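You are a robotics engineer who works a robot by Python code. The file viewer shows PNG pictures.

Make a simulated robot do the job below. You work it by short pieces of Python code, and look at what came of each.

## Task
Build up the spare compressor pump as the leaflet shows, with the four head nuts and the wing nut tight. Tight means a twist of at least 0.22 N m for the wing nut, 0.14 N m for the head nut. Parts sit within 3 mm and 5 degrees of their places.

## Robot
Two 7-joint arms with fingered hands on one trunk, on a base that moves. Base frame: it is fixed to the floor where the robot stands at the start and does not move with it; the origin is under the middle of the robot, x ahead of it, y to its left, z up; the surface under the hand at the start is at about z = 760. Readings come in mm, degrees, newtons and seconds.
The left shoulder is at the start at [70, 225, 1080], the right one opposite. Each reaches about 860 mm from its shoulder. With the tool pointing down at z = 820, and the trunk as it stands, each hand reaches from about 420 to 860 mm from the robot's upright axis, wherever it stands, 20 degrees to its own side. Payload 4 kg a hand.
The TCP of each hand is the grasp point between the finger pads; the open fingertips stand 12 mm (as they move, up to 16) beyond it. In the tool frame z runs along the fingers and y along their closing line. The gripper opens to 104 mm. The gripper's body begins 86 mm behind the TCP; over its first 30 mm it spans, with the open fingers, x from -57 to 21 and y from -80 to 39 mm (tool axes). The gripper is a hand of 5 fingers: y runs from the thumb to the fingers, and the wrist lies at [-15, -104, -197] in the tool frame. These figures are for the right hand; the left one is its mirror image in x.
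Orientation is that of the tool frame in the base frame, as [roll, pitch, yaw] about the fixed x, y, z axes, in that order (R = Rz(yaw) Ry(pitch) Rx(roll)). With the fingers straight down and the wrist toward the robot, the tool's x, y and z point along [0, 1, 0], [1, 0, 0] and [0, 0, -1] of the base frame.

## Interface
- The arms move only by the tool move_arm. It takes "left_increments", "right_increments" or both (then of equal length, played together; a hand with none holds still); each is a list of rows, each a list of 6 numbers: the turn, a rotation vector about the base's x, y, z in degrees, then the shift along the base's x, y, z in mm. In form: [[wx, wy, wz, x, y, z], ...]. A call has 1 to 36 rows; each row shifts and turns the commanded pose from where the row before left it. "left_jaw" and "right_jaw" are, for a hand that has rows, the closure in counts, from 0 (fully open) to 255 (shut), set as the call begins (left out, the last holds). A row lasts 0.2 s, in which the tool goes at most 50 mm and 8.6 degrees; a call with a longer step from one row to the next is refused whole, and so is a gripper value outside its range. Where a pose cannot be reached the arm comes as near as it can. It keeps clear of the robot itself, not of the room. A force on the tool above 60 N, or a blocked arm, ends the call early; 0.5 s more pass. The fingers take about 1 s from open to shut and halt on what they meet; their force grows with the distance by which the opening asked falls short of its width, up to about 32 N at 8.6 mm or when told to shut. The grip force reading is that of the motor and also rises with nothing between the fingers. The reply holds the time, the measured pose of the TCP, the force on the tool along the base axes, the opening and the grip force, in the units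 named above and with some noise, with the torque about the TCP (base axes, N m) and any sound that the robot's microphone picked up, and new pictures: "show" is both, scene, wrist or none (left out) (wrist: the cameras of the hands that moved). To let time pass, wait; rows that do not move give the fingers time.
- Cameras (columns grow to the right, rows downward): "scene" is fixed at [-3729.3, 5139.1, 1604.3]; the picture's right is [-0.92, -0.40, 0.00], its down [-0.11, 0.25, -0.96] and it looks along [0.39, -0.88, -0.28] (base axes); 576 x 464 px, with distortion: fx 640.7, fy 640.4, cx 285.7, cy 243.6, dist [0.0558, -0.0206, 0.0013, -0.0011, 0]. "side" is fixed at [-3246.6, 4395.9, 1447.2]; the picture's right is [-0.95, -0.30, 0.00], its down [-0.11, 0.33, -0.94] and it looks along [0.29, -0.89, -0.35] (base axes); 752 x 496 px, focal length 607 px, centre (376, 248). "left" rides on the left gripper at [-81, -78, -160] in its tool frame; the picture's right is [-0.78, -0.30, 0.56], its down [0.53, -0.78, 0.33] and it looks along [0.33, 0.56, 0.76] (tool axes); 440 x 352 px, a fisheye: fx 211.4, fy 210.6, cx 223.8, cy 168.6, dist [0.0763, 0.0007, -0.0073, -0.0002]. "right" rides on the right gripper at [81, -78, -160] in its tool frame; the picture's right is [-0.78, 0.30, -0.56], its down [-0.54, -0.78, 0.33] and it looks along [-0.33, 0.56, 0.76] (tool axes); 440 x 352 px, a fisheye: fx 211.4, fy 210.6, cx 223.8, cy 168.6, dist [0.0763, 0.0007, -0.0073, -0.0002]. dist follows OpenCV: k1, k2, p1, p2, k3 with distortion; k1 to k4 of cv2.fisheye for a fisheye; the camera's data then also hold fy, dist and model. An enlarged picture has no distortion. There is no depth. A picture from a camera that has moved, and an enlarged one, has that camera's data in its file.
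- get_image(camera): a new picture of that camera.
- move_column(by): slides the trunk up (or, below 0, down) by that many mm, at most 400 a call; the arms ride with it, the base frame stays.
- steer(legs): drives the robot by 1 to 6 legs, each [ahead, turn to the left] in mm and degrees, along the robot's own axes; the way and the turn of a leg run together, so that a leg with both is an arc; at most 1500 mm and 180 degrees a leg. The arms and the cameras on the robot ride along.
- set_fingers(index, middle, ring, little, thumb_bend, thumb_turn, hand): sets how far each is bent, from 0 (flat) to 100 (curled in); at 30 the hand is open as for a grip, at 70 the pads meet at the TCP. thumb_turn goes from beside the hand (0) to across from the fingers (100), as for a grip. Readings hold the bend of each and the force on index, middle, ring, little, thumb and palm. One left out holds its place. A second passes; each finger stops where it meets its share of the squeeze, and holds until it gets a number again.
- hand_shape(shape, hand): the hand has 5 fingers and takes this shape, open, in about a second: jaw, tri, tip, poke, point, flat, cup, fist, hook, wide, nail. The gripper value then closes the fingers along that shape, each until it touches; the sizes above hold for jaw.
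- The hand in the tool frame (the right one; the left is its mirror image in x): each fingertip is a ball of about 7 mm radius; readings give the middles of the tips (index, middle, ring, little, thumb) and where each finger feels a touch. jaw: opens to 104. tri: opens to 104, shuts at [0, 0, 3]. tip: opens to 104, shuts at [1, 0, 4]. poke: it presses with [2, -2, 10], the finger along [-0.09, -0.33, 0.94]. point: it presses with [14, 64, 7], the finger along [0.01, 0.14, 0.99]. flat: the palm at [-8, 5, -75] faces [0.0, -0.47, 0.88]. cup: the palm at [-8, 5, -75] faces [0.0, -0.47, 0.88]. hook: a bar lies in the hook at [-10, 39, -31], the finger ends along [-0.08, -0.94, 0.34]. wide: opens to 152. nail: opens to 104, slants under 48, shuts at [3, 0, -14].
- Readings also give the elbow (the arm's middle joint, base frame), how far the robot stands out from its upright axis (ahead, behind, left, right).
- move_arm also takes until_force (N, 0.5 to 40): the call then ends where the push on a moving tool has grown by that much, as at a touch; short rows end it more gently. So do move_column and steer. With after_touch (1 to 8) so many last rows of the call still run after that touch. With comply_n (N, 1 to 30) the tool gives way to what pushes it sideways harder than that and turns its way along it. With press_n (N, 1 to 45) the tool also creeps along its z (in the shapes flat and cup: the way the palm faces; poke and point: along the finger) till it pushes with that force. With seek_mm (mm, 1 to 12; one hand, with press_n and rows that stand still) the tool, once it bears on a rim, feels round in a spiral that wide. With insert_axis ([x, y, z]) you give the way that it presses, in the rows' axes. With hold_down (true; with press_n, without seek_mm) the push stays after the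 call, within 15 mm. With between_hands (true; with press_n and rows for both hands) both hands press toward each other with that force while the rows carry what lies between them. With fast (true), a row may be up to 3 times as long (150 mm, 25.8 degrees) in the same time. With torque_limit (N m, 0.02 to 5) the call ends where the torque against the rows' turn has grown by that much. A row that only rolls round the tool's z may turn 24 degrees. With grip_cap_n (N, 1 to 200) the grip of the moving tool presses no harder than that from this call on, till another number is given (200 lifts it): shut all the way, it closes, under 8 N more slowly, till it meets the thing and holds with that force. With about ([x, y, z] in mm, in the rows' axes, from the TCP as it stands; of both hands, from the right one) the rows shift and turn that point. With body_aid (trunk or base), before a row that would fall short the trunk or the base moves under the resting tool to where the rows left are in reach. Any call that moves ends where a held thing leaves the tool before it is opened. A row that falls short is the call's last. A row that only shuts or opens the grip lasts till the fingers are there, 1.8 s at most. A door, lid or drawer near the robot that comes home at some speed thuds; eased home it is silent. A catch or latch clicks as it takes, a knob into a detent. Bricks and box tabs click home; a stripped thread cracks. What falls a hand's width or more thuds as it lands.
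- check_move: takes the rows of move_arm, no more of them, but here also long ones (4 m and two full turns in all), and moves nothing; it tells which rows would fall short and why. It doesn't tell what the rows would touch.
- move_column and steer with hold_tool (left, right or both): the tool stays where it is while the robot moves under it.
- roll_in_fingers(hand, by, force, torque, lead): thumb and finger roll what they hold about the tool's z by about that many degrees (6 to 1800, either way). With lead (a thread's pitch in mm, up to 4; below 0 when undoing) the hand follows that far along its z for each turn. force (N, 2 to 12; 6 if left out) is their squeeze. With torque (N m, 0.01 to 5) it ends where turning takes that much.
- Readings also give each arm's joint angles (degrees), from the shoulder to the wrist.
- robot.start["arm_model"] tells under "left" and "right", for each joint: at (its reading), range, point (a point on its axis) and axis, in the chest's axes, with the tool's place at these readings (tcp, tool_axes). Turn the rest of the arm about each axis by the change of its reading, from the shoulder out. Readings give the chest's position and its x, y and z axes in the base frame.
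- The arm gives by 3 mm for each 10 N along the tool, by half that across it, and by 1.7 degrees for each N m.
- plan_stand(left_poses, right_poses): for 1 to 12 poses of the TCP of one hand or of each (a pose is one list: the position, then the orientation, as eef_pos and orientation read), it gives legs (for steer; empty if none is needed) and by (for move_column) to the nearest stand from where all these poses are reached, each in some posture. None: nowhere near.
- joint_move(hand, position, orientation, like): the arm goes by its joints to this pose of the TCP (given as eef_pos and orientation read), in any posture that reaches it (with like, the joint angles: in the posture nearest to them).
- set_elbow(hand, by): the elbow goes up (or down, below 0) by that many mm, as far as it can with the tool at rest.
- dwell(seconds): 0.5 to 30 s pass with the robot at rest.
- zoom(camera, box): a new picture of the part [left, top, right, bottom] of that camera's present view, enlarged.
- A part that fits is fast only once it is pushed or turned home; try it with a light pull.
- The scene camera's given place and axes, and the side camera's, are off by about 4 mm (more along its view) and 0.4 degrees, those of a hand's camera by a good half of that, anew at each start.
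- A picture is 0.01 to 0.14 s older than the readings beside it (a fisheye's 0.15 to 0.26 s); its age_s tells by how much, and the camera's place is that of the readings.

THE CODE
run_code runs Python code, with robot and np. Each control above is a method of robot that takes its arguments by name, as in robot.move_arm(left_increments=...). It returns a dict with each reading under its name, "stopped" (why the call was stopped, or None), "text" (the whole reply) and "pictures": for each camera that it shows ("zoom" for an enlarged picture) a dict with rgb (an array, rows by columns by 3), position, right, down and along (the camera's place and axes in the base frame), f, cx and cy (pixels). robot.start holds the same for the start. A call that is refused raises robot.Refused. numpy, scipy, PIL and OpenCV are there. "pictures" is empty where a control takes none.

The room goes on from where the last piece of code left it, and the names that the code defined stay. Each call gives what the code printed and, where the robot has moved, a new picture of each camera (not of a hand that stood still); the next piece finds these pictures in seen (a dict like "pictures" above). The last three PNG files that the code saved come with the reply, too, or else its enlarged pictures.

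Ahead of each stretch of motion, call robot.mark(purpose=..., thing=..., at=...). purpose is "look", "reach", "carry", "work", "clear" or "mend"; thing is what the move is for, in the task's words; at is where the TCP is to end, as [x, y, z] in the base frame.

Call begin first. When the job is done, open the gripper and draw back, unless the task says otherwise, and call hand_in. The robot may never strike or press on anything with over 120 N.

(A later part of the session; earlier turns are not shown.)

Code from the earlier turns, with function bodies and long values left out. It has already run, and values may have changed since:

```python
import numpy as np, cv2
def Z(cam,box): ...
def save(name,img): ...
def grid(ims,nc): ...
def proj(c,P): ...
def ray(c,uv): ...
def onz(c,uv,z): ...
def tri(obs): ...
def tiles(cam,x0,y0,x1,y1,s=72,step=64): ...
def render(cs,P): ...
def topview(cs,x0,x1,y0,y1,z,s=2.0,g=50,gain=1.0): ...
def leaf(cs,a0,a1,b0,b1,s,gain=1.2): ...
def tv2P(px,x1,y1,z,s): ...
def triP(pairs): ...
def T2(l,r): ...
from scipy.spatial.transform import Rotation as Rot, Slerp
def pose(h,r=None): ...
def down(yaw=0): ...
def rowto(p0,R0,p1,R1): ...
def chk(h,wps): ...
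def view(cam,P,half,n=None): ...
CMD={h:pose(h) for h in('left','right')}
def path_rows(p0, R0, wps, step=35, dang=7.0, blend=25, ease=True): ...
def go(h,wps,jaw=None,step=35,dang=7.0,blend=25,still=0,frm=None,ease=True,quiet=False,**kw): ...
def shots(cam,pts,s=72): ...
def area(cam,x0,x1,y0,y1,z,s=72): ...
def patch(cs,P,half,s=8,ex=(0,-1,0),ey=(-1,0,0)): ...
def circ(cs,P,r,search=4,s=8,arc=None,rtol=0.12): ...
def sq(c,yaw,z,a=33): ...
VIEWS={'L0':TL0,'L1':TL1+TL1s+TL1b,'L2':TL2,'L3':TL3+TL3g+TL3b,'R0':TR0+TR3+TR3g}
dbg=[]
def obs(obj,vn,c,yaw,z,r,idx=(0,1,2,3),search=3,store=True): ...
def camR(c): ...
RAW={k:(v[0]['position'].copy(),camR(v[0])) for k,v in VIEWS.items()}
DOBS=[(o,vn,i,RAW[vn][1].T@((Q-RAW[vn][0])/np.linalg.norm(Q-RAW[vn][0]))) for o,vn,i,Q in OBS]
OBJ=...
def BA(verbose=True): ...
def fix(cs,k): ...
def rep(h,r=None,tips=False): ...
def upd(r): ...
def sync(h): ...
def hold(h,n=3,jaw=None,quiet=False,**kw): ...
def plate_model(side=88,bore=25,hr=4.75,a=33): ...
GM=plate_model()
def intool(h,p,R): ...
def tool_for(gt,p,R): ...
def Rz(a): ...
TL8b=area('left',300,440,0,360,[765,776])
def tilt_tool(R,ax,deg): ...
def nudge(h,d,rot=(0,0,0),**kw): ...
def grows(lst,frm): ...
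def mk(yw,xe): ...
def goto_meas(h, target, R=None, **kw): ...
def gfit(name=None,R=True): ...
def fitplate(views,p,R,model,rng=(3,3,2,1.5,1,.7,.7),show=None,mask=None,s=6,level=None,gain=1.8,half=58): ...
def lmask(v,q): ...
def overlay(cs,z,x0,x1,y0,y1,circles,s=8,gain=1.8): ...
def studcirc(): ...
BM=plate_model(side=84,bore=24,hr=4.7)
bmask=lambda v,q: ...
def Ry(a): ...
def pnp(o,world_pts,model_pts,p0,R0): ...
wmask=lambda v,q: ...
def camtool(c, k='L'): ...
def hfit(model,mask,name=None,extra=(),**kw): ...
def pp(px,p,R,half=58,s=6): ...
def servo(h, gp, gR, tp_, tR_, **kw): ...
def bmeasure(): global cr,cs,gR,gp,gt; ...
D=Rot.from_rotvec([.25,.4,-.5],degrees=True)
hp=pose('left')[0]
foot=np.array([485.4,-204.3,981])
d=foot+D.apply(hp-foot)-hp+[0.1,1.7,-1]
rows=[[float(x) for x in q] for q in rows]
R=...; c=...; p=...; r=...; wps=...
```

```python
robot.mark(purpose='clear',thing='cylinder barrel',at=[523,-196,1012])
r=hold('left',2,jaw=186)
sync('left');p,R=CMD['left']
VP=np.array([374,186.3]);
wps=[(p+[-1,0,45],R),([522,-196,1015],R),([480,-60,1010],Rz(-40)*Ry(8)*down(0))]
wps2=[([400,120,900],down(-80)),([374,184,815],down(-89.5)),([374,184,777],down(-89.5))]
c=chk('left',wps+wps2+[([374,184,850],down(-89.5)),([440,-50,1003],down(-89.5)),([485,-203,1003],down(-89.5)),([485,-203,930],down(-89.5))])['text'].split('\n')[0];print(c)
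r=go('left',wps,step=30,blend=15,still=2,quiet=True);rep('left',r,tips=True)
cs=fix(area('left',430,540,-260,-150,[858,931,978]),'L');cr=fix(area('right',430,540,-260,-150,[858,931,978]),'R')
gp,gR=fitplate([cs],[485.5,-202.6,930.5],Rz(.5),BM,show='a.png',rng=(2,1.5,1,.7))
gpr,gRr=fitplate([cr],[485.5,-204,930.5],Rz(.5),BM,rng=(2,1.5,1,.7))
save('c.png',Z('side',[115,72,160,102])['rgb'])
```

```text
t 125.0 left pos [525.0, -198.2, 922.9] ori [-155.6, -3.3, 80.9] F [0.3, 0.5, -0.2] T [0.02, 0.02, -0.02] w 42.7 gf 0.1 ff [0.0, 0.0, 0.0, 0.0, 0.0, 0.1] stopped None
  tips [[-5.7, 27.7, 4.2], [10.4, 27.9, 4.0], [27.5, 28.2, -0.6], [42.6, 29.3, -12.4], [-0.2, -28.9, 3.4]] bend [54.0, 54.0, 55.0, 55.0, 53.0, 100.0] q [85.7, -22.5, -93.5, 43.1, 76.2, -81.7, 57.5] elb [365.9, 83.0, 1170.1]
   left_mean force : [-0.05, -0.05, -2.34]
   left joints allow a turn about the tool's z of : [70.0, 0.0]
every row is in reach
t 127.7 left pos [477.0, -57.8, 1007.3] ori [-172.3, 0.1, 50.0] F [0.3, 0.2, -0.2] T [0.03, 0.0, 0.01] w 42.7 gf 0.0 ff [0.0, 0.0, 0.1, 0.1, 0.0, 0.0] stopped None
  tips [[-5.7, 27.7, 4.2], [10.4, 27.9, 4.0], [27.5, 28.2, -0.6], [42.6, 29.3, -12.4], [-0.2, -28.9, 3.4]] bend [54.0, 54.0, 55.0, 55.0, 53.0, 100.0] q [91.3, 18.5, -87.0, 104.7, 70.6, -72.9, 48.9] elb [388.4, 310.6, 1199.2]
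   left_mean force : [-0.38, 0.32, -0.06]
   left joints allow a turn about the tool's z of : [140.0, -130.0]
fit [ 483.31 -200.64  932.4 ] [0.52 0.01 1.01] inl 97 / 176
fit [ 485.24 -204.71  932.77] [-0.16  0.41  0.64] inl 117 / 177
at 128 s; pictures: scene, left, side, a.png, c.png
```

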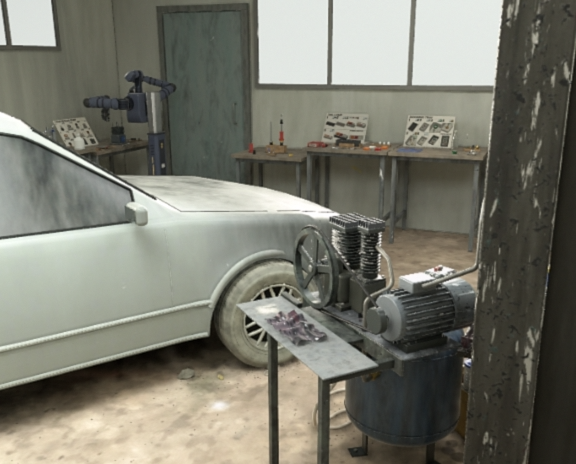

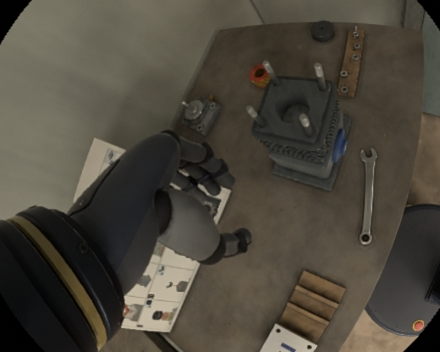

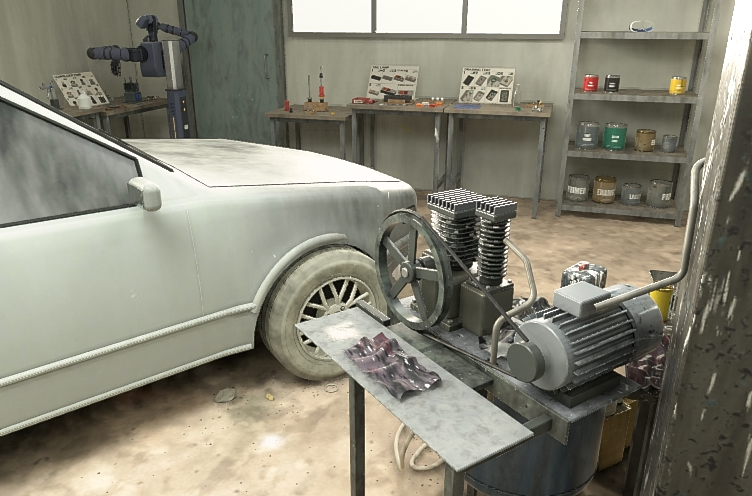

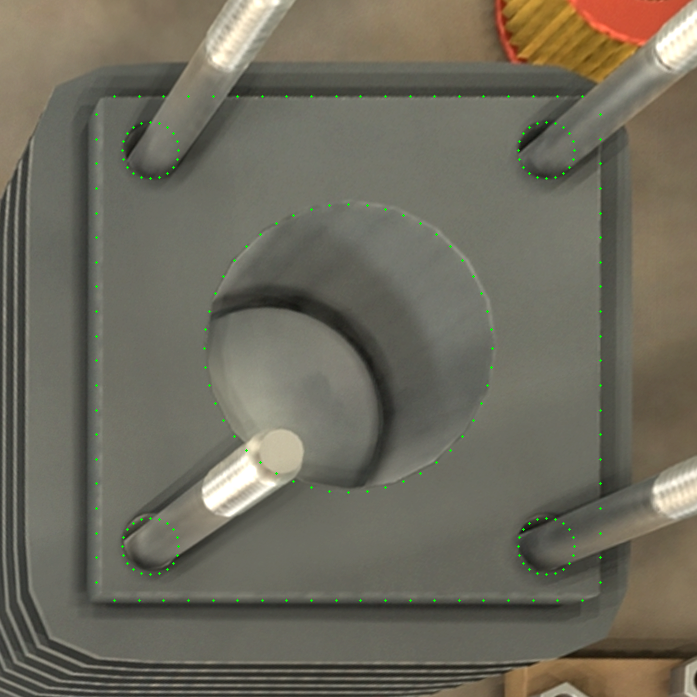

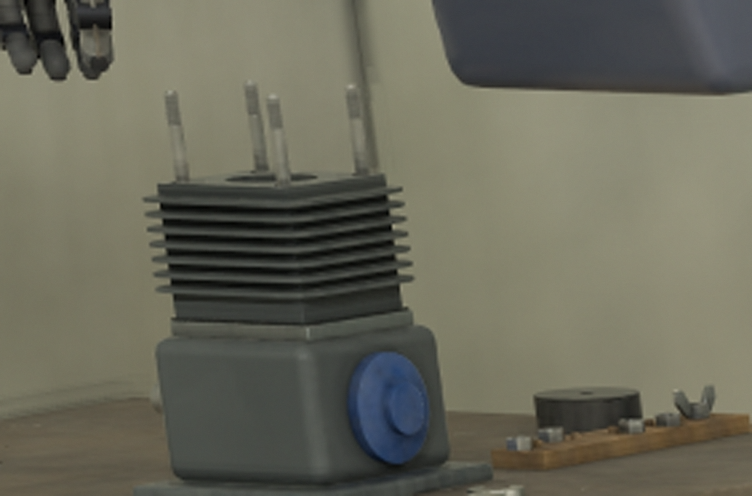

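```python
def addview(vn,raw): VIEWS[vn]=raw;RAW[vn]=(raw[0]['position'].copy(),camR(raw[0]))
def addobs(obj,vn,r,idx=(0,1,2,3),search=3,dz=0):
    # measure in corrected pictures, store as directions in the raw camera frame
    csx=fix(VIEWS[vn],vn[0]);o=csx[0]['position'];Rm=camR(csx[0]);c=OBJ[obj]
    for i,P in enumerate(sq(c[:2],c[3],c[2])):
        if i not in idx: continue
        Q,rr,v=circ(csx,P,r,search);cv2.putText(v,'%s %s %d'%(obj,vn,i),(2,10),0,.4,(255,255,0),1);dbg.append(v)
        DOBS.append((obj,vn,i,Rm.T@((Q-o)/np.linalg.norm(Q-o))));print(obj,vn,i,(Q-P).round(2),round(rr,2))
dbg=[]
addview('L12',area('left',440,530,-250,-155,[978]));addobs('stud','L12',2.95,search=4)
robot.mark(purpose='reach',thing='valve plate',at=[372.5,184.5,777])
r=go('left',[([400,120,900],down(-80)),([372.5,184.5,815],down(-89.5))],jaw=90,still=3,quiet=True);rep('left',r,tips=True)
raw=area('left',315,430,130,350,[781]);cs=fix(raw,'L')
save('a.png',topview(cs,300,440,110,360,781.5,s=5,g=20,gain=1.4));save('b.png',grid(dbg,4))
```

```text
stud L12 0 [-1.02 -0.18  0.  ] 2.99
stud L12 1 [-0.96 -0.31  0.  ] 2.98
stud L12 2 [-1.04 -0.39  0.  ] 2.99
stud L12 3 [-1.02 -0.54  0.  ] 2.99
t 130.8 left pos [369.6, 186.1, 813.3] ori [179.5, 0.2, 0.5] F [-0.9, -0.9, -0.7] T [-0.03, 0.02, -0.02] w 96.7 gf 0.0 ff [0.1, 0.0, 0.0, 0.0, 0.0, 0.1] stopped None
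  tips [[-6.1, 55.7, 3.7], [11.1, 56.1, 3.4], [27.0, 57.3, 0.0], [43.4, 56.0, -18.4], [-0.1, -57.3, 2.2]] bend [32.0, 32.0, 32.0, 32.0, 33.0, 97.0] q [64.1, 65.9, -95.5, 116.5, 97.5, -41.3, -52.5] elb [205.4, 520.3, 1126.7]
   left_mean force : [0.0, 0.31, 0.12]
   left joints allow a turn about the tool's z of : [190.0, -130.0]
at 131 s; pictures: scene, left, side, a.png, b.png
```

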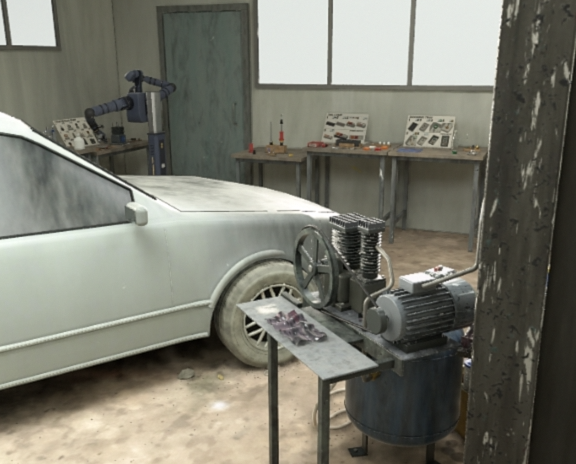

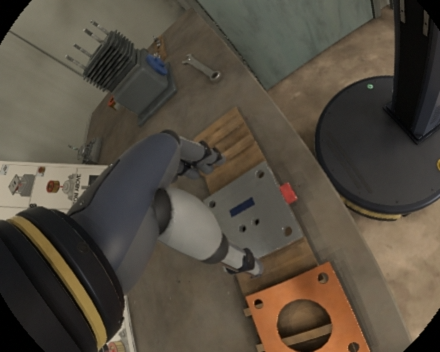

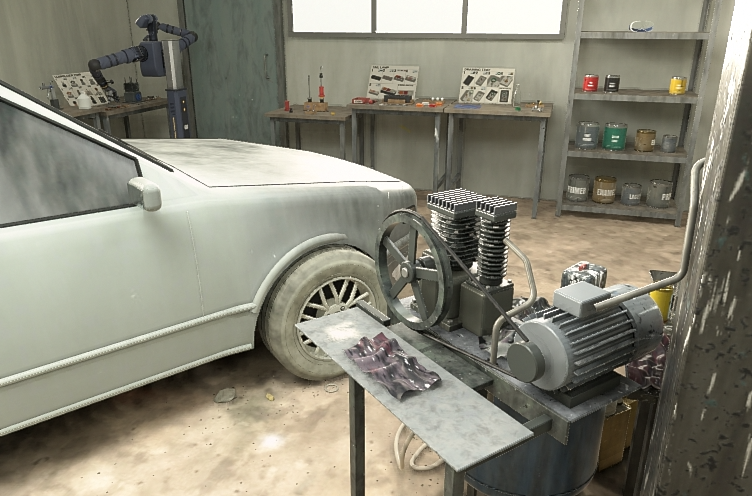

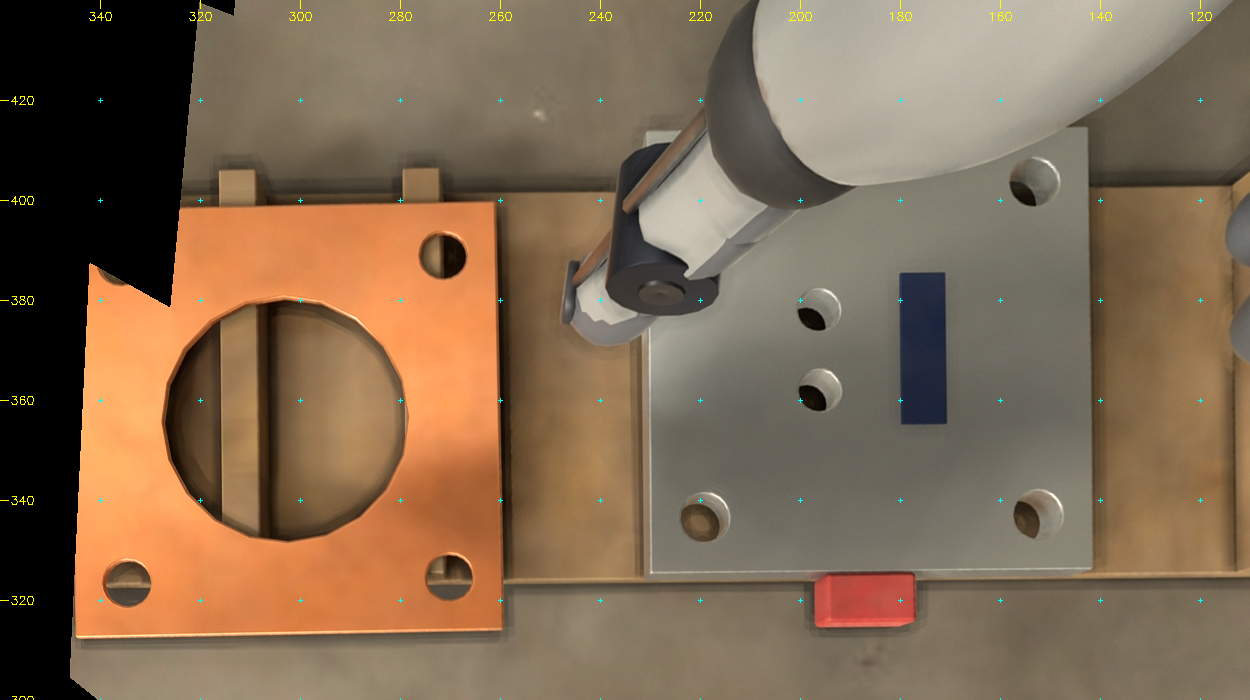

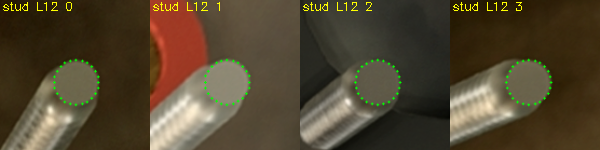

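```python
dbg=[]
addview('L13',raw);addview('L8',TL8b)
OBJ['vp']=[372.5,186,782.5,.6];OBJ['og']=[361,300,775.3,.9]
addobs('vp','L0',4.75,search=4);addobs('vp','L8',4.75,search=5);addobs('vp','L13',4.75,(1,2,3),search=5)
addobs('og','L0',4.75,search=4);addobs('og','L8',4.75,search=5);addobs('og','L13',4.75,(1,2,3),search=5)
save('b.png',grid(dbg,8))
BA()
```

```text
vp L0 0 [ 1.12 -1.94  0.  ] 4.59
vp L0 1 [ 1.   -1.61  0.  ] 4.44
vp L0 2 [ 1.26 -1.85  0.  ] 4.62
vp L0 3 [ 1.08 -1.66  0.  ] 4.57
vp L8 0 [ 1.42 -4.5   0.  ] 4.45
vp L8 1 [ 1.21 -3.31  0.  ] 4.49
vp L8 2 [ 2.22 -4.03  0.  ] 4.5
vp L8 3 [ 2.   -2.88  0.  ] 4.52
vp L13 1 [-2.88  0.61  0.  ] 4.63
vp L13 2 [-2.92  0.77  0.  ] 4.71
vp L13 3 [-3.05  0.46  0.  ] 4.7
og L0 0 [0.99 1.47 0.  ] 4.55
og L0 1 [1.24 1.78 0.  ] 4.53
og L0 2 [1.08 1.3  0.  ] 4.59
og L0 3 [1.21 1.46 0.  ] 4.61
og L8 0 [ 1.5  -2.11  0.  ] 4.52
og L8 1 [ 1.66 -0.91  0.  ] 4.47
og L8 2 [ 2.24 -1.87  0.  ] 4.49
og L8 3 [ 2.27 -0.83  0.  ] 4.54
og L13 1 [-2.43  4.46  0.  ] 4.74
og L13 2 [-3.11  4.6   0.  ] 4.88
og L13 3 [-2.92  4.18  0.  ] 4.84
rms 0.5635247032284172
L [-0.26 -0.07  0.08 -1.36 -0.69  2.1 ] [0.1  0.08 0.11 0.54 0.57 0.53]
R [-0.05 -0.09 -0.1   1.13 -0.79 -0.84] [0.12 0.1  0.1  0.79 0.74 0.98]
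gk0 [3.7237e+02 7.9690e+01 7.7573e+02 7.3000e-01] [0.38 0.43 0.62 0.16]
gk1 [3.6966e+02 8.0710e+01 7.7566e+02 3.9000e-01] [0.42 0.51 0.58 0.21]
gk2 [497.46 -65.12 760.63  11.23] [0.55 0.56 1.02 0.16]
bar [517.92  68.46 831.74  -3.14] [0.38 0.38 0.68 0.15]
stud [ 4.8563e+02 -2.0095e+02  9.7768e+02  6.9000e-01] [0.55 0.4  0.69 0.13]
vp [3.7115e+02 1.8741e+02 7.8295e+02 7.5000e-01] [0.4  0.38 0.72 0.15]
og [359.14 304.75 776.31   1.33] [0.57 0.4  0.76 0.15]
L0 [-0.12  0.02  0.08  0.01  0.23 -0.12]
L1 [ 0.03 -0.01 -0.07 -0.15 -0.2   0.15]
L12 [-0.   -0.    0.01  0.    0.1   0.03]
L13 [0.   0.01 0.   0.07 0.08 0.14]
L2 [ 0.01 -0.    0.   -0.04 -0.1   0.05]
L3 [ 0.1   0.05 -0.03  0.16 -0.16 -0.01]
L8 [-0.09 -0.22  0.01 -0.06  0.04 -0.32]
R0 [-0.   -0.   -0.    0.02 -0.01 -0.01]
at 131 s; pictures: b.png
```

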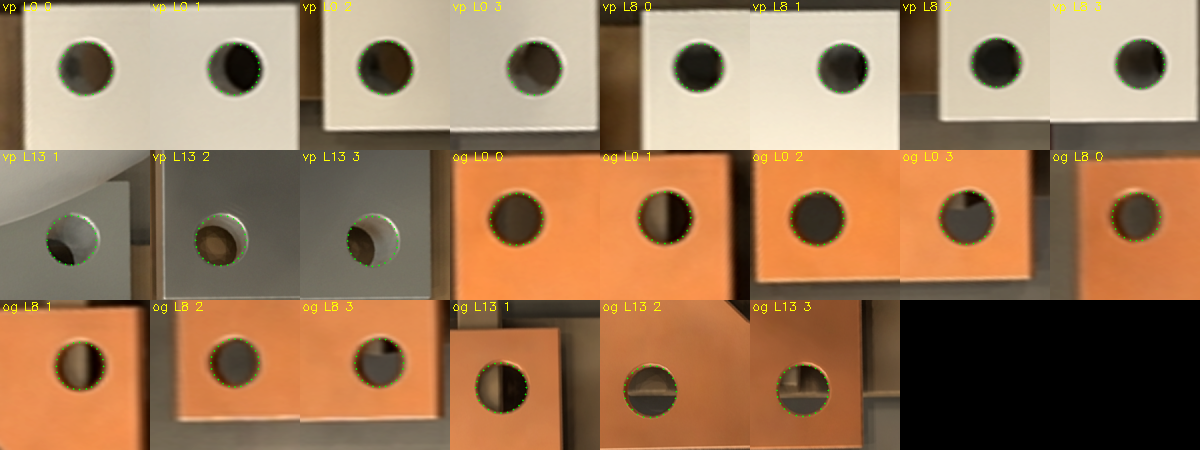

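```python
SC=np.array(OBJ['stud'][:2]);SY=OBJ['stud'][3]
def msync(h):
    # take the commanded pose from the mean of the reading and the camera's record
    c=robot.get_image(camera=h)['pictures'][h];p2,R2=camtool(c,h[0].upper());p,R=pose(h)
    CMD[h]=((p+p2)/2,R);print('msync',p,p2.round(1))
msync('left')
r=go('left',[([369.3,187.2,778.3],down(-89.25))],step=12,still=2,quiet=True);rep('left',r)
r=hold('left',4,jaw=255,grip_cap_n=14)
VM=plate_model(side=88,bore=0,hr=4.7)
def rectm(x0,x1,y0,y1):
    P=[];N=[]
    for t in np.linspace(.1,.9,6):
        P+=[(x0,y0+t*(y1-y0),0),(x1,y0+t*(y1-y0),0),(x0+t*(x1-x0),y0,0),(x0+t*(x1-x0),y1,0)];N+=[(-1,0,0),(1,0,0),(0,-1,0),(0,1,0)]
    return np.array(P,float),np.array(N,float)
ex=[(np.array([cx,10,0])+4.0*np.array([np.cos(t),np.sin(t),0]),np.array([np.cos(t),np.sin(t),0])) for cx in(8,-8) for t in np.linspace(0,2*np.pi,14,endpoint=False)]
VM=(np.vstack([VM[0],[e[0] for e in ex]]),np.vstack([VM[1],[e[1] for e in ex]]))
vmask=lambda v,q:q[0]<3 or (q[1]<-26 and q[0]<33)
gt=intool('left',np.array(OBJ['vp'][:3]),Rz(OBJ['vp'][3]))
robot.mark(purpose='carry',thing='valve plate',at=[484,-201,935])
r=nudge('left',[0,0,12],step=6,ease=False,still=3,quiet=True);rep('left',r,tips=True)
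gt,gp,gR,cs=hfit(VM,vmask,'a.png',gain=1.4)
```

```text
msync [369.6 186.1 813.3] [370.1 184.5 814.4]
t 132.3 left pos [369.6, 187.1, 777.9] ori [-179.9, -0.1, 0.6] F [-0.7, -1.4, 0.2] T [0.01, -0.05, 0.02] w 96.7 gf 0.2 ff [0.0, 0.1, 0.1, 0.0, 0.0, 0.0] stopped None
   left_mean force : [0.24, 0.03, -0.12]
   left joints allow a turn about the tool's z of : [190.0, -20.0]
t 134.0 left pos [369.6, 187.6, 777.7] ori [-180.0, -0.2, 0.6] F [-0.2, 0.2, 0.0] T [-0.05, -0.04, 0.01] w 85.7 gf 14.1 ff [6.6, 3.1, 2.5, 0.1, 13.3, 0.0] stopped None
  tips [[-5.0, 48.0, 4.3], [10.6, 48.1, 5.1], [28.3, 47.6, 0.0], [41.6, 51.2, -14.7], [-0.8, -49.4, 3.4]] bend [38.0, 38.0, 39.0, 38.0, 36.0, 98.0] q [61.8, 63.5, -98.4, 112.6, 96.1, -37.4, -54.8] elb [215.0, 510.3, 1112.7]
   left_mean force : [-0.04, 0.7, -0.23]
   left_touch : [[-5.2, 43.0, 2.9], [11.4, 43.0, 2.8], [27.9, 42.4, 0.1], None, [-1.1, -45.4, -2.2]]
   left joints allow a turn about the tool's z of : [190.0, -20.0]
t 135.5 left pos [370.2, 188.7, 788.6] ori [-179.9, -0.1, 0.6] F [-0.2, -0.2, -4.5] T [-0.03, -0.01, 0.0] w 85.7 gf 13.7 ff [6.7, 3.7, 2.9, 0.0, 13.2, 0.0] stopped None
  tips [[-5.0, 48.0, 4.3], [11.4, 48.9, 4.3], [27.1, 48.2, -0.5], [41.9, 44.8, -13.0], [0.6, -50.7, 3.1]] bend [38.0, 38.0, 39.0, 44.0, 36.0, 99.0] q [62.8, 64.3, -97.7, 113.9, 96.3, -38.8, -53.9] elb [211.4, 515.7, 1120.3]
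   left_mean force : [-0.09, -0.03, -4.44]
   left_touch : [[-5.6, 42.5, 3.2], [11.1, 42.6, 4.3], [26.4, 42.8, 0.7], None, [-0.4, -44.7, -0.8]]
   left joints allow a turn about the tool's z of : [190.0, -170.0]
fit [373.02 186.41 792.59] [ 1.35 -0.6   0.82] inl 78 / 106
  in tool [ 1.74 -0.4  -3.68] [ 1.17 -0.62 90.34] cam-tool [371.3 186.  788.9]
at 136 s; pictures: scene, left, side, a.png
```

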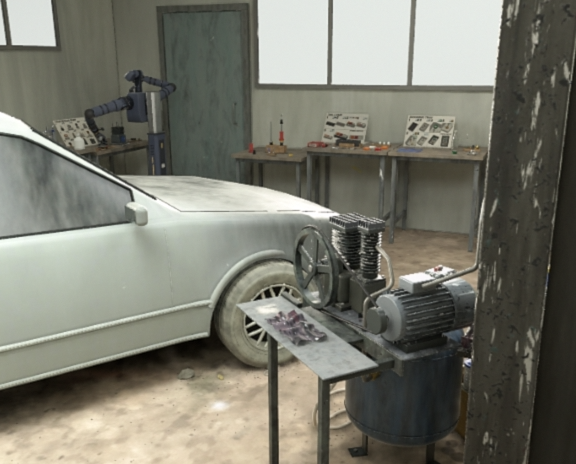

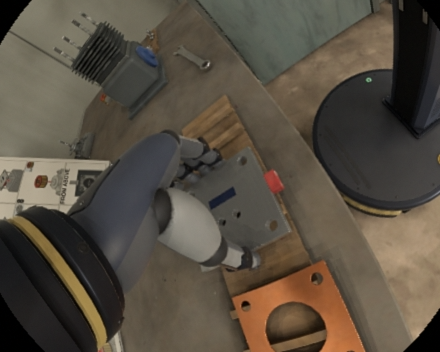

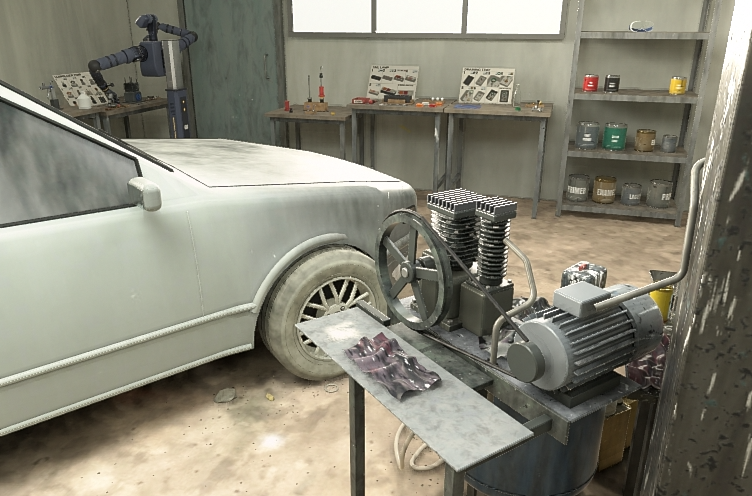

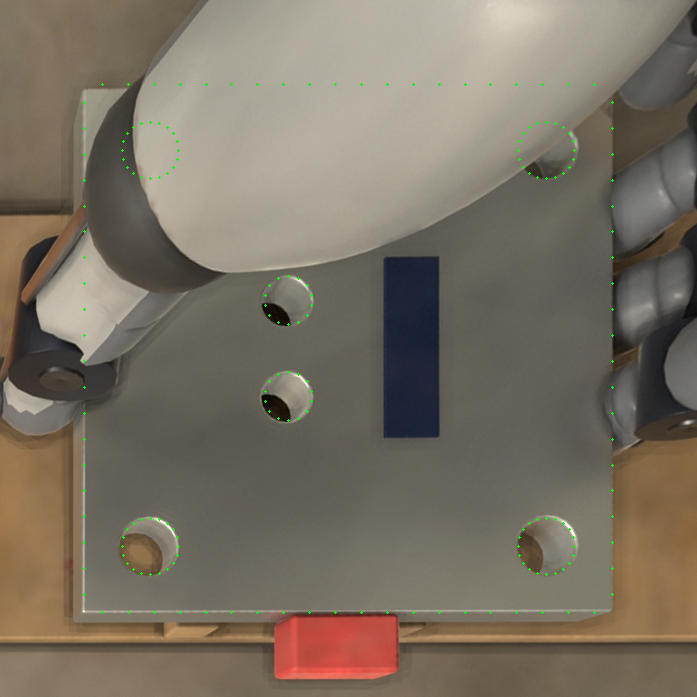

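```python
tp,tR=tool_for(gt,[*SC,977.7+8+9],Rz(SY));print(tp)
p,R=CMD['left']
wps=[([378,175,860],R),([440,-50,1006],tR),(tp+[0,0,17],tR),(tp,tR)]
c=robot.check_move(left_increments=path_rows(p,R,wps,step=30))['text'].split('\n')[0];print(c)
if 'every row' in c:
    r=go('left',wps,step=30,still=3,quiet=True);rep('left',r,tips=True)
    gt,gp,gR,cs=hfit(VM,vmask,'a.png',gain=1.4,extra=[940,978])
    cr=fix(area('right',430,540,-258,-145,[931,978,995]),'R')
    gpr,gRr=fitplate([cr],gp+[0,-1,0],gR,VM,mask=lambda v,q:q[0]<20,rng=(3,2,1.5,1,.7))
    save('b.png',grid([overlay(cs,978,415,545,-265,-135,studcirc(),s=5.5),overlay(cr,978,415,545,-265,-135,studcirc(),s=5.5)],2))
```

```text
[ 483.85702681 -201.44079838  991.05202708]
every row is in reach
t 140.3 left pos [484.6, -203.6, 988.4] ori [179.2, 0.3, 0.3] F [-0.8, -0.4, -4.9] T [0.0, 0.01, 0.01] w 84.3 gf 14.2 ff [6.5, 3.4, 2.8, 0.0, 12.8, 0.0] stopped None
  tips [[-5.0, 48.0, 4.3], [10.3, 47.9, 4.3], [28.1, 47.8, -0.3], [42.1, 45.9, -13.1], [0.6, -50.7, 3.1]] bend [38.0, 38.0, 39.0, 42.0, 37.0, 98.0] q [88.7, -0.8, -88.4, 74.3, 99.3, -54.6, -17.8] elb [398.5, 198.7, 1180.4]
   left_mean force : [0.03, -0.18, -4.73]
   left_touch : [[-5.3, 43.2, 3.4], [11.4, 43.1, 4.3], [27.9, 42.9, 0.5], None, [-1.9, -45.1, 0.1]]
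   left joints allow a turn about the tool's z of : [50.0, -100.0]
fit [ 486.44 -202.7   992.21] [-0.82 -0.49  1.06] inl 96 / 108
  in tool [ 1.78 -0.66 -2.84] [ 0.18 -0.72 90.65] cam-tool [ 484.7 -203.4  989.4]
fit [ 486.21 -203.66  992.34] [-0.87 -0.32  1.02] inl 105 / 113
at 140 s; pictures: scene, left, side, a.png, b.png
```

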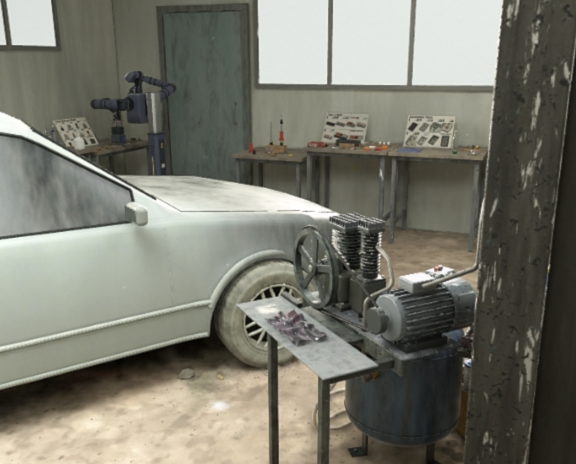

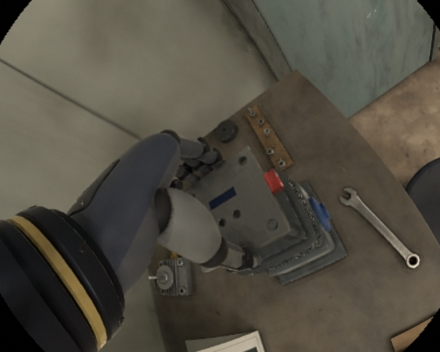

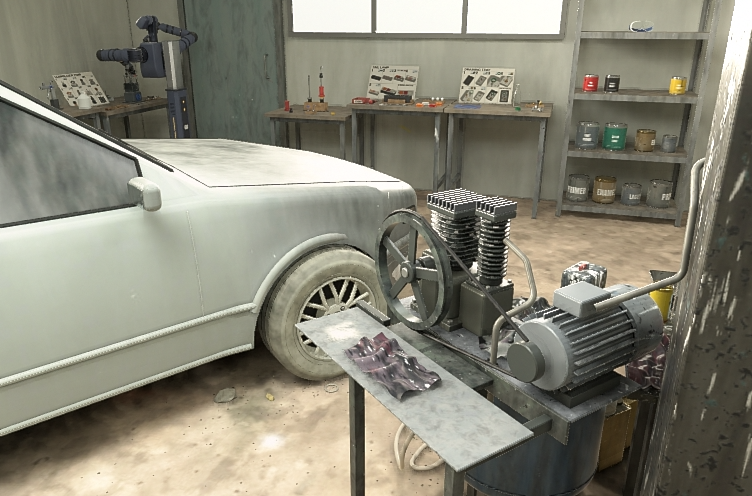

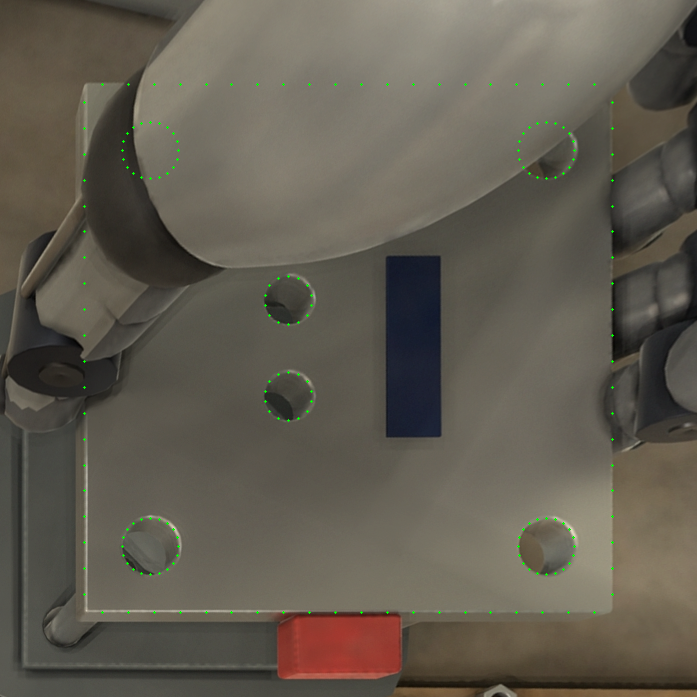

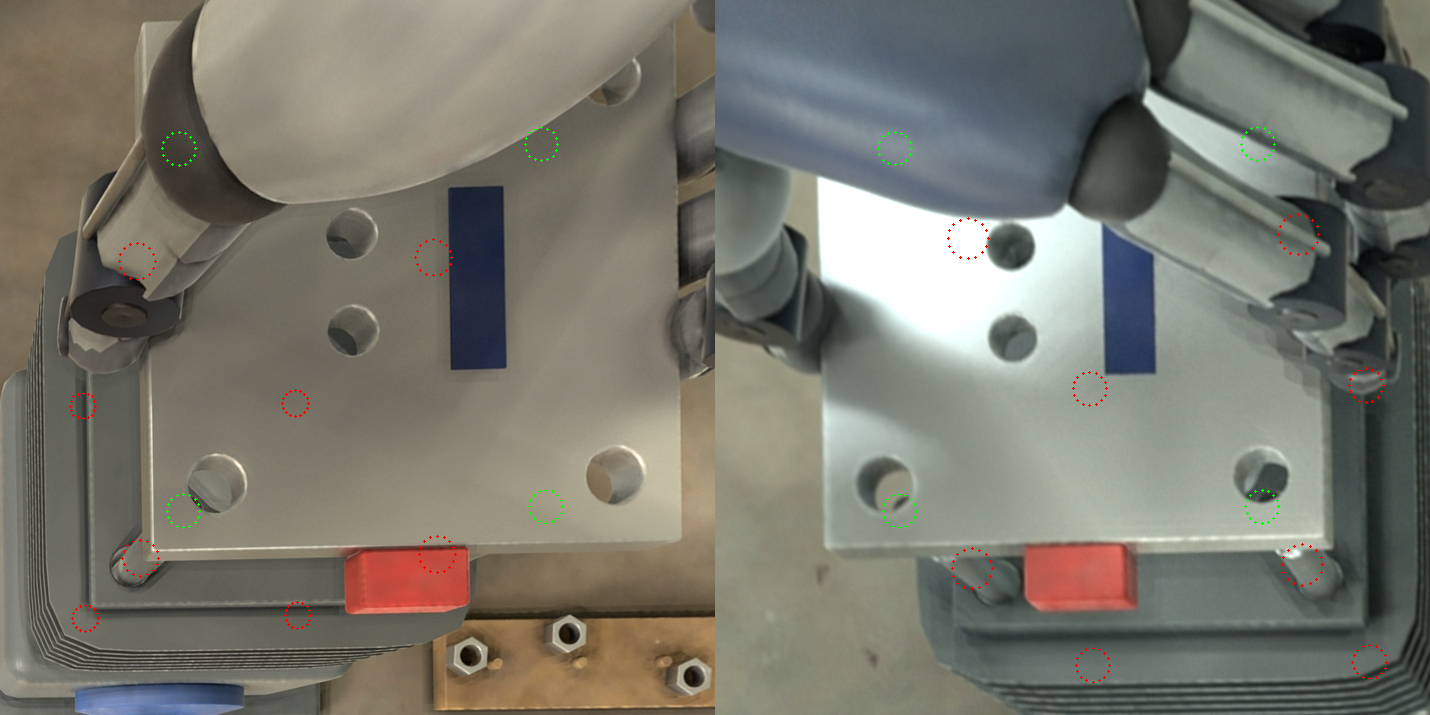

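```python
def insert(h,piv,rot,d,depth,force,first=-2,fine=4):
    D=Rot.from_rotvec(rot,degrees=True);hp=pose(h)[0];piv=np.array(piv,float)
    dd=piv+D.apply(hp-piv)-hp+[d[0],d[1],first]
    rest=depth+first-3*fine;n=int(np.ceil(rest/5))
    rows=[list(rot)+list(dd),[0]*6]+[[0,0,0,0,0,-3.]]*fine+[[0,0,0,0,0,-rest/n]]*n
    rows=[[float(x) for x in q] for q in rows]
    c=robot.check_move(**{h+'_increments':rows})['text'].split('\n')[0];print(c)
    if 'every row' not in c: return
    r=upd(robot.move_arm(**{h+'_increments':rows},until_force=force));rep(h,r,tips=True)
    p,R=CMD[h];CMD[h]=(p+np.sum(rows,0)[3:],D*R) if not r['stopped'] else pose(h)
    return r
r=insert('left',gp,(.85,.4,-.35),(-.7,1.9),56,5)
save('c.png',Z('side',[115,62,160,97])['rgb'])
```

```text
every row is in reach
t 143.6 left pos [483.5, -200.4, 934.5] ori [179.9, 0.7, -0.2] F [-0.4, -0.9, -1.0] T [-0.11, 0.0, -0.05] w 84.2 gf 13.6 ff [6.8, 6.2, 2.7, 0.1, 12.5, 0.1] stopped None
  tips [[-5.0, 48.0, 4.3], [10.3, 47.9, 4.3], [27.3, 47.6, 0.3], [42.1, 45.9, -13.1], [0.6, -50.7, 3.1]] bend [38.0, 38.0, 39.0, 42.0, 37.0, 98.0] q [83.3, -1.3, -90.5, 72.6, 96.5, -52.4, -20.4] elb [395.9, 195.7, 1143.9]
   left_touch : [[-6.1, 43.0, 3.5], [11.5, 45.8, 7.0], [27.1, 43.1, 0.2], None, [0.4, -45.0, -0.3]]
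   left joints allow a turn about the tool's z of : [40.0, -100.0]
at 144 s; pictures: scene, left, side, c.png
```

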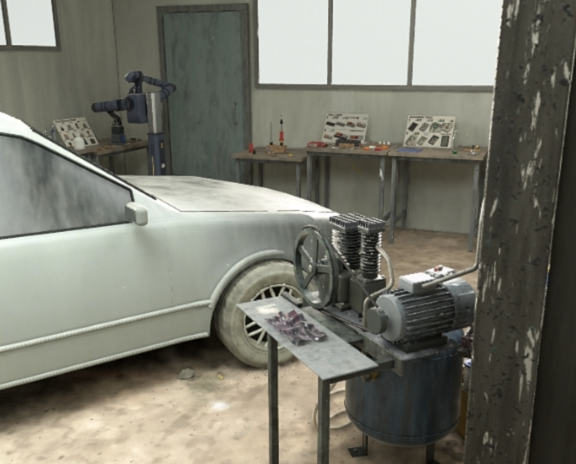

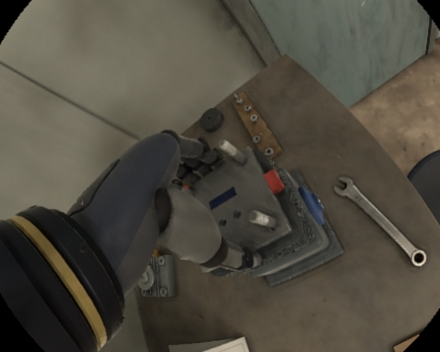

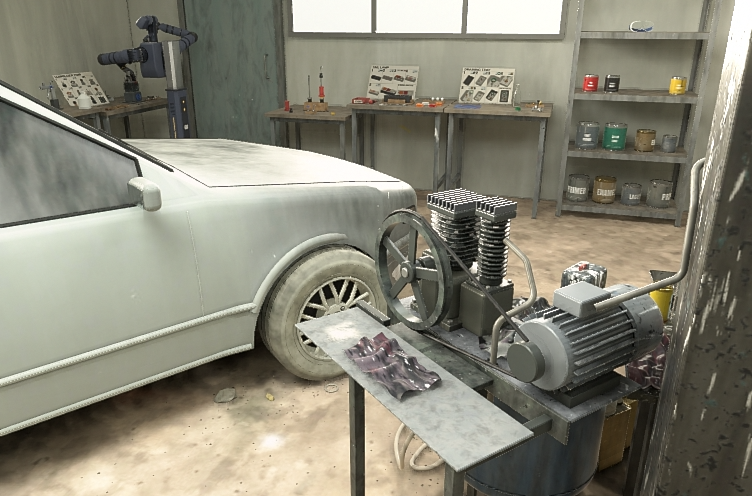

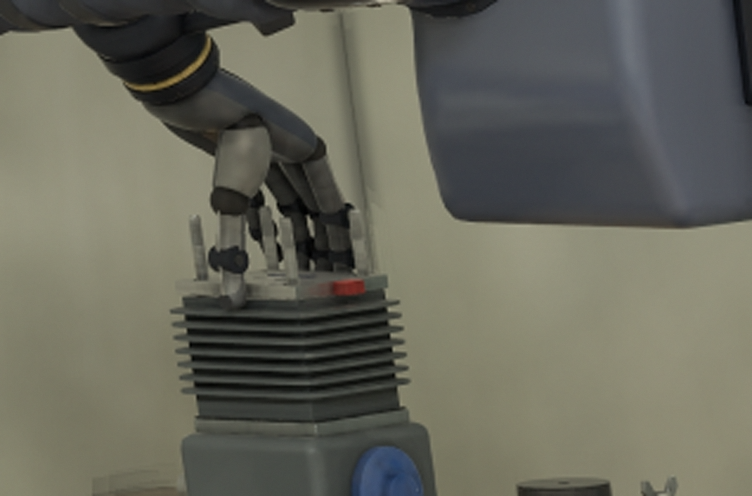

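```python
robot.mark(purpose='clear',thing='valve plate',at=[484,-201,1003])
r=hold('left',1,jaw=75,quiet=True);rep('left',r)
p,R=CMD['left']
OG=np.array(OBJ['og'][:2])
wps=[(p+[0,0,66],R),([460,-90,1005],down(-70)),([400,200,880],down(-15)),([371,302,808],down(1.2))]
rest=[([371,302,772],down(1.2)),([372,300,830],down(1.2)),([430,-60,1005],down(0.7)),([487,-203,1005],down(0.7)),([487,-203,938],down(0.7))]
c=chk('left',wps+rest)['text'].split('\n')[0];print(c)
if 'every row' in c:
    r=go('left',wps[:2],step=30,blend=15,quiet=True,still=1);rep('left',r)
    cs=fix(area('left',430,540,-260,-150,[931,940,978]),'L')
    gp,gR=fitplate([cs],[485.6,-201,939],Rz(.7),VM,show='b.png',rng=(3,2,1.5,1,.7))
    robot.mark(purpose='reach',thing='orange head gasket',at=[371,302,773])
    r=go('left',wps[2:],jaw=50,step=36,still=3,quiet=True);rep('left',r,tips=True)
    raw=area('left',300,435,245,365,[776,765]);cs=fix(raw,'L')
    save('a.png',grid([topview(cs,290,440,230,380,776,s=5,g=20,gain=1.4),topview(cs,290,440,230,380,765,s=5,g=20,gain=1.4)],2))
```

```text
t 145.2 left pos [484.9, -199.6, 933.8] ori [-180.0, 0.7, -0.2] F [0.2, 1.4, 0.8] T [0.01, -0.02, 0.0] w 106.1 gf 0.0 ff [0.1, 0.0, 0.0, 0.0, 0.0, 0.1] stopped None
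   left_mean force : [-0.04, -0.18, -0.25]
   left joints allow a turn about the tool's z of : [40.0, -100.0]
every row is in reach
t 147.3 left pos [461.9, -90.3, 1003.3] ori [-179.7, -0.1, 20.0] F [-0.9, -0.4, 0.6] T [0.02, -0.02, 0.01] w 106.1 gf 0.0 ff [0.0, 0.0, 0.1, 0.0, 0.1, 0.1] stopped None
   left joints allow a turn about the tool's z of : [150.0, -160.0]
fit [ 486.29 -201.66  937.67] [ 0.24 -0.27  0.9 ] inl 131 / 164
t 150.9 left pos [370.7, 304.3, 805.4] ori [-179.6, 0.1, 91.2] F [0.4, -0.4, 0.3] T [-0.03, 0.0, -0.01] w 122.8 gf 0.0 ff [0.0, 0.0, 0.0, 0.0, 0.0, 0.0] stopped None
  tips [[-6.1, 67.5, -3.4], [11.1, 68.0, 0.1], [27.2, 67.8, -4.8], [43.1, 64.4, -25.1], [0.0, -67.9, -3.7]] bend [25.0, 25.0, 24.0, 19.0, 0.0, 99.0] q [63.0, 81.3, -108.1, 133.8, 10.7, -52.7, 87.1] elb [127.5, 549.2, 1156.5]
   left_mean force : [-0.39, -0.06, -0.18]
   left joints allow a turn about the tool's z of : [30.0, -100.0]
at 151 s; pictures: scene, left, side, b.png, a.png
```

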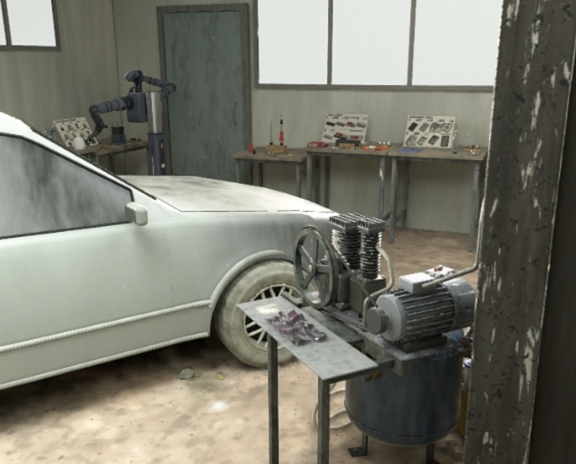

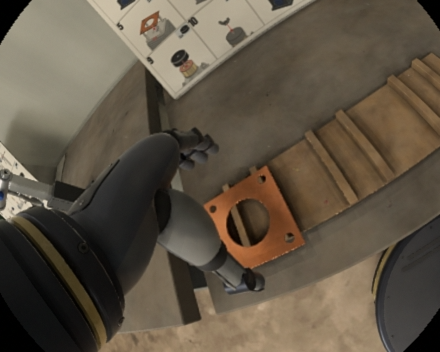

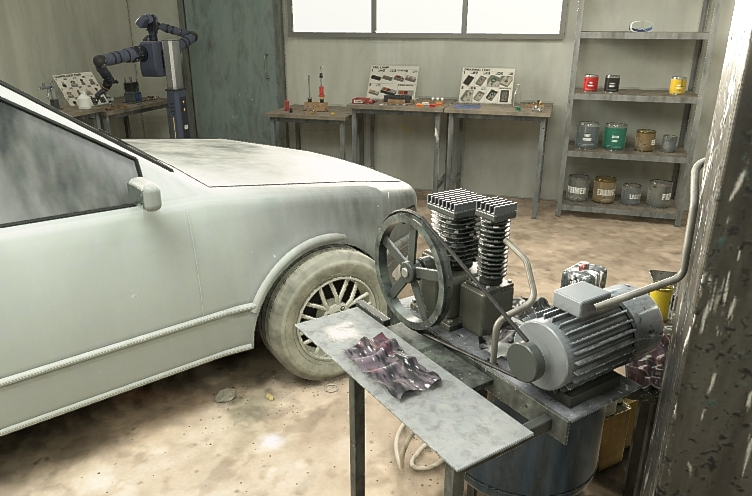

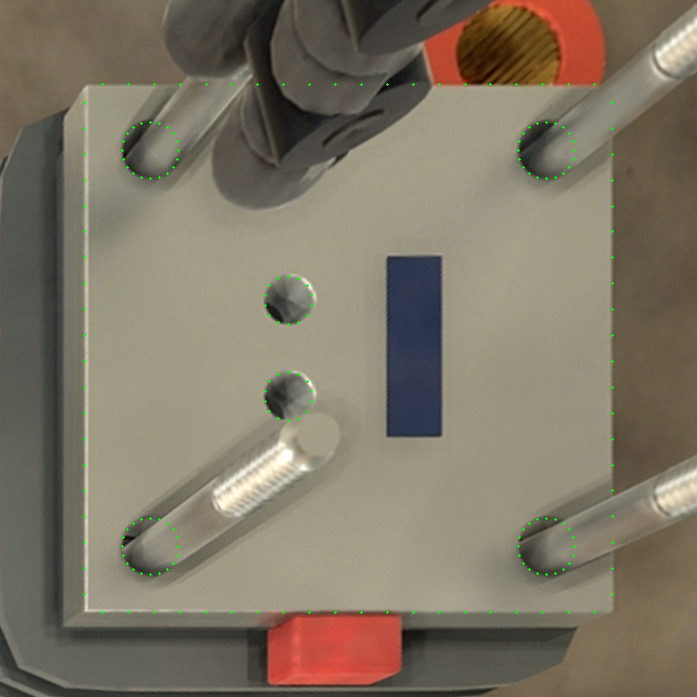

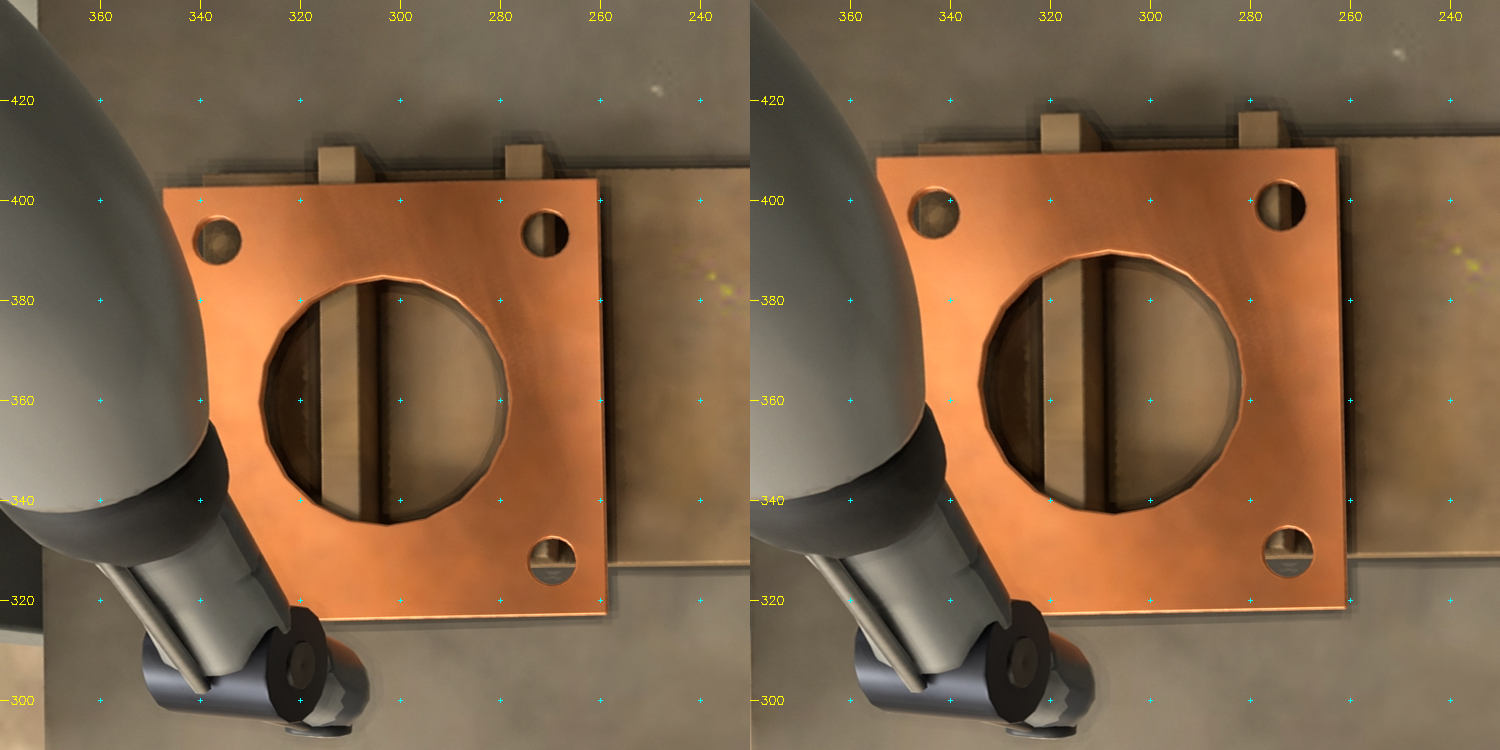

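```python
msync('left')
r=go('left',[([371.2,301.5,773],down(1.2))],step=12,still=2,quiet=True);rep('left',r)
r=hold('left',6,jaw=255,grip_cap_n=4.5)
gt=intool('left',np.array([371.5,303.3,776.3]),Rz(1.2))
gt,gp,gR,cs=hfit(GM,lmask,'a.png',gain=1.3)
```

```text
msync [370.7 304.3 805.4] [370.2 302.2 805.5]
t 152.5 left pos [372.8, 300.1, 773.1] ori [-180.0, 0.0, 91.1] F [0.5, 1.0, -0.3] T [0.0, 0.01, -0.01] w 122.8 gf 0.2 ff [0.0, 0.0, 0.1, 0.0, 0.1, 0.0] stopped None
   left_mean force : [0.05, -0.17, 0.22]
   left joints allow a turn about the tool's z of : [30.0, -100.0]
t 155.9 left pos [375.0, 299.0, 774.8] ori [179.9, -0.2, 91.0] F [2.5, 0.1, 0.9] T [0.01, 0.04, -0.01] w 81.1 gf 5.0 ff [4.1, 3.9, 0.3, 0.6, 4.5, 0.0] stopped None
  tips [[-6.1, 39.1, 3.8], [11.2, 43.8, 4.1], [27.8, 38.4, -0.1], [42.3, 35.2, -12.1], [0.5, -58.0, 1.7]] bend [46.0, 42.0, 46.0, 50.0, 34.0, 98.0] q [58.9, 77.1, -108.6, 129.3, 4.7, -52.1, 92.0] elb [144.8, 541.5, 1138.9]
   left_mean force : [1.18, -0.05, 0.44]
   left_touch : [[-7.0, 37.0, -0.7], [13.0, 39.4, 4.6], [28.8, 34.2, -6.1], [41.4, 34.9, -7.2], [-0.3, -51.3, 0.2]]
   left joints allow a turn about the tool's z of : [30.0, -100.0]
fit [366.64 303.07 779.84] [ 0.01 -4.    3.65] inl 90 / 119
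  in tool [ 4.45 -8.03 -3.55] [-0.09 -3.88  2.64] cam-tool [374.8 298.8 776.3]
at 156 s; pictures: scene, left, side, a.png
```

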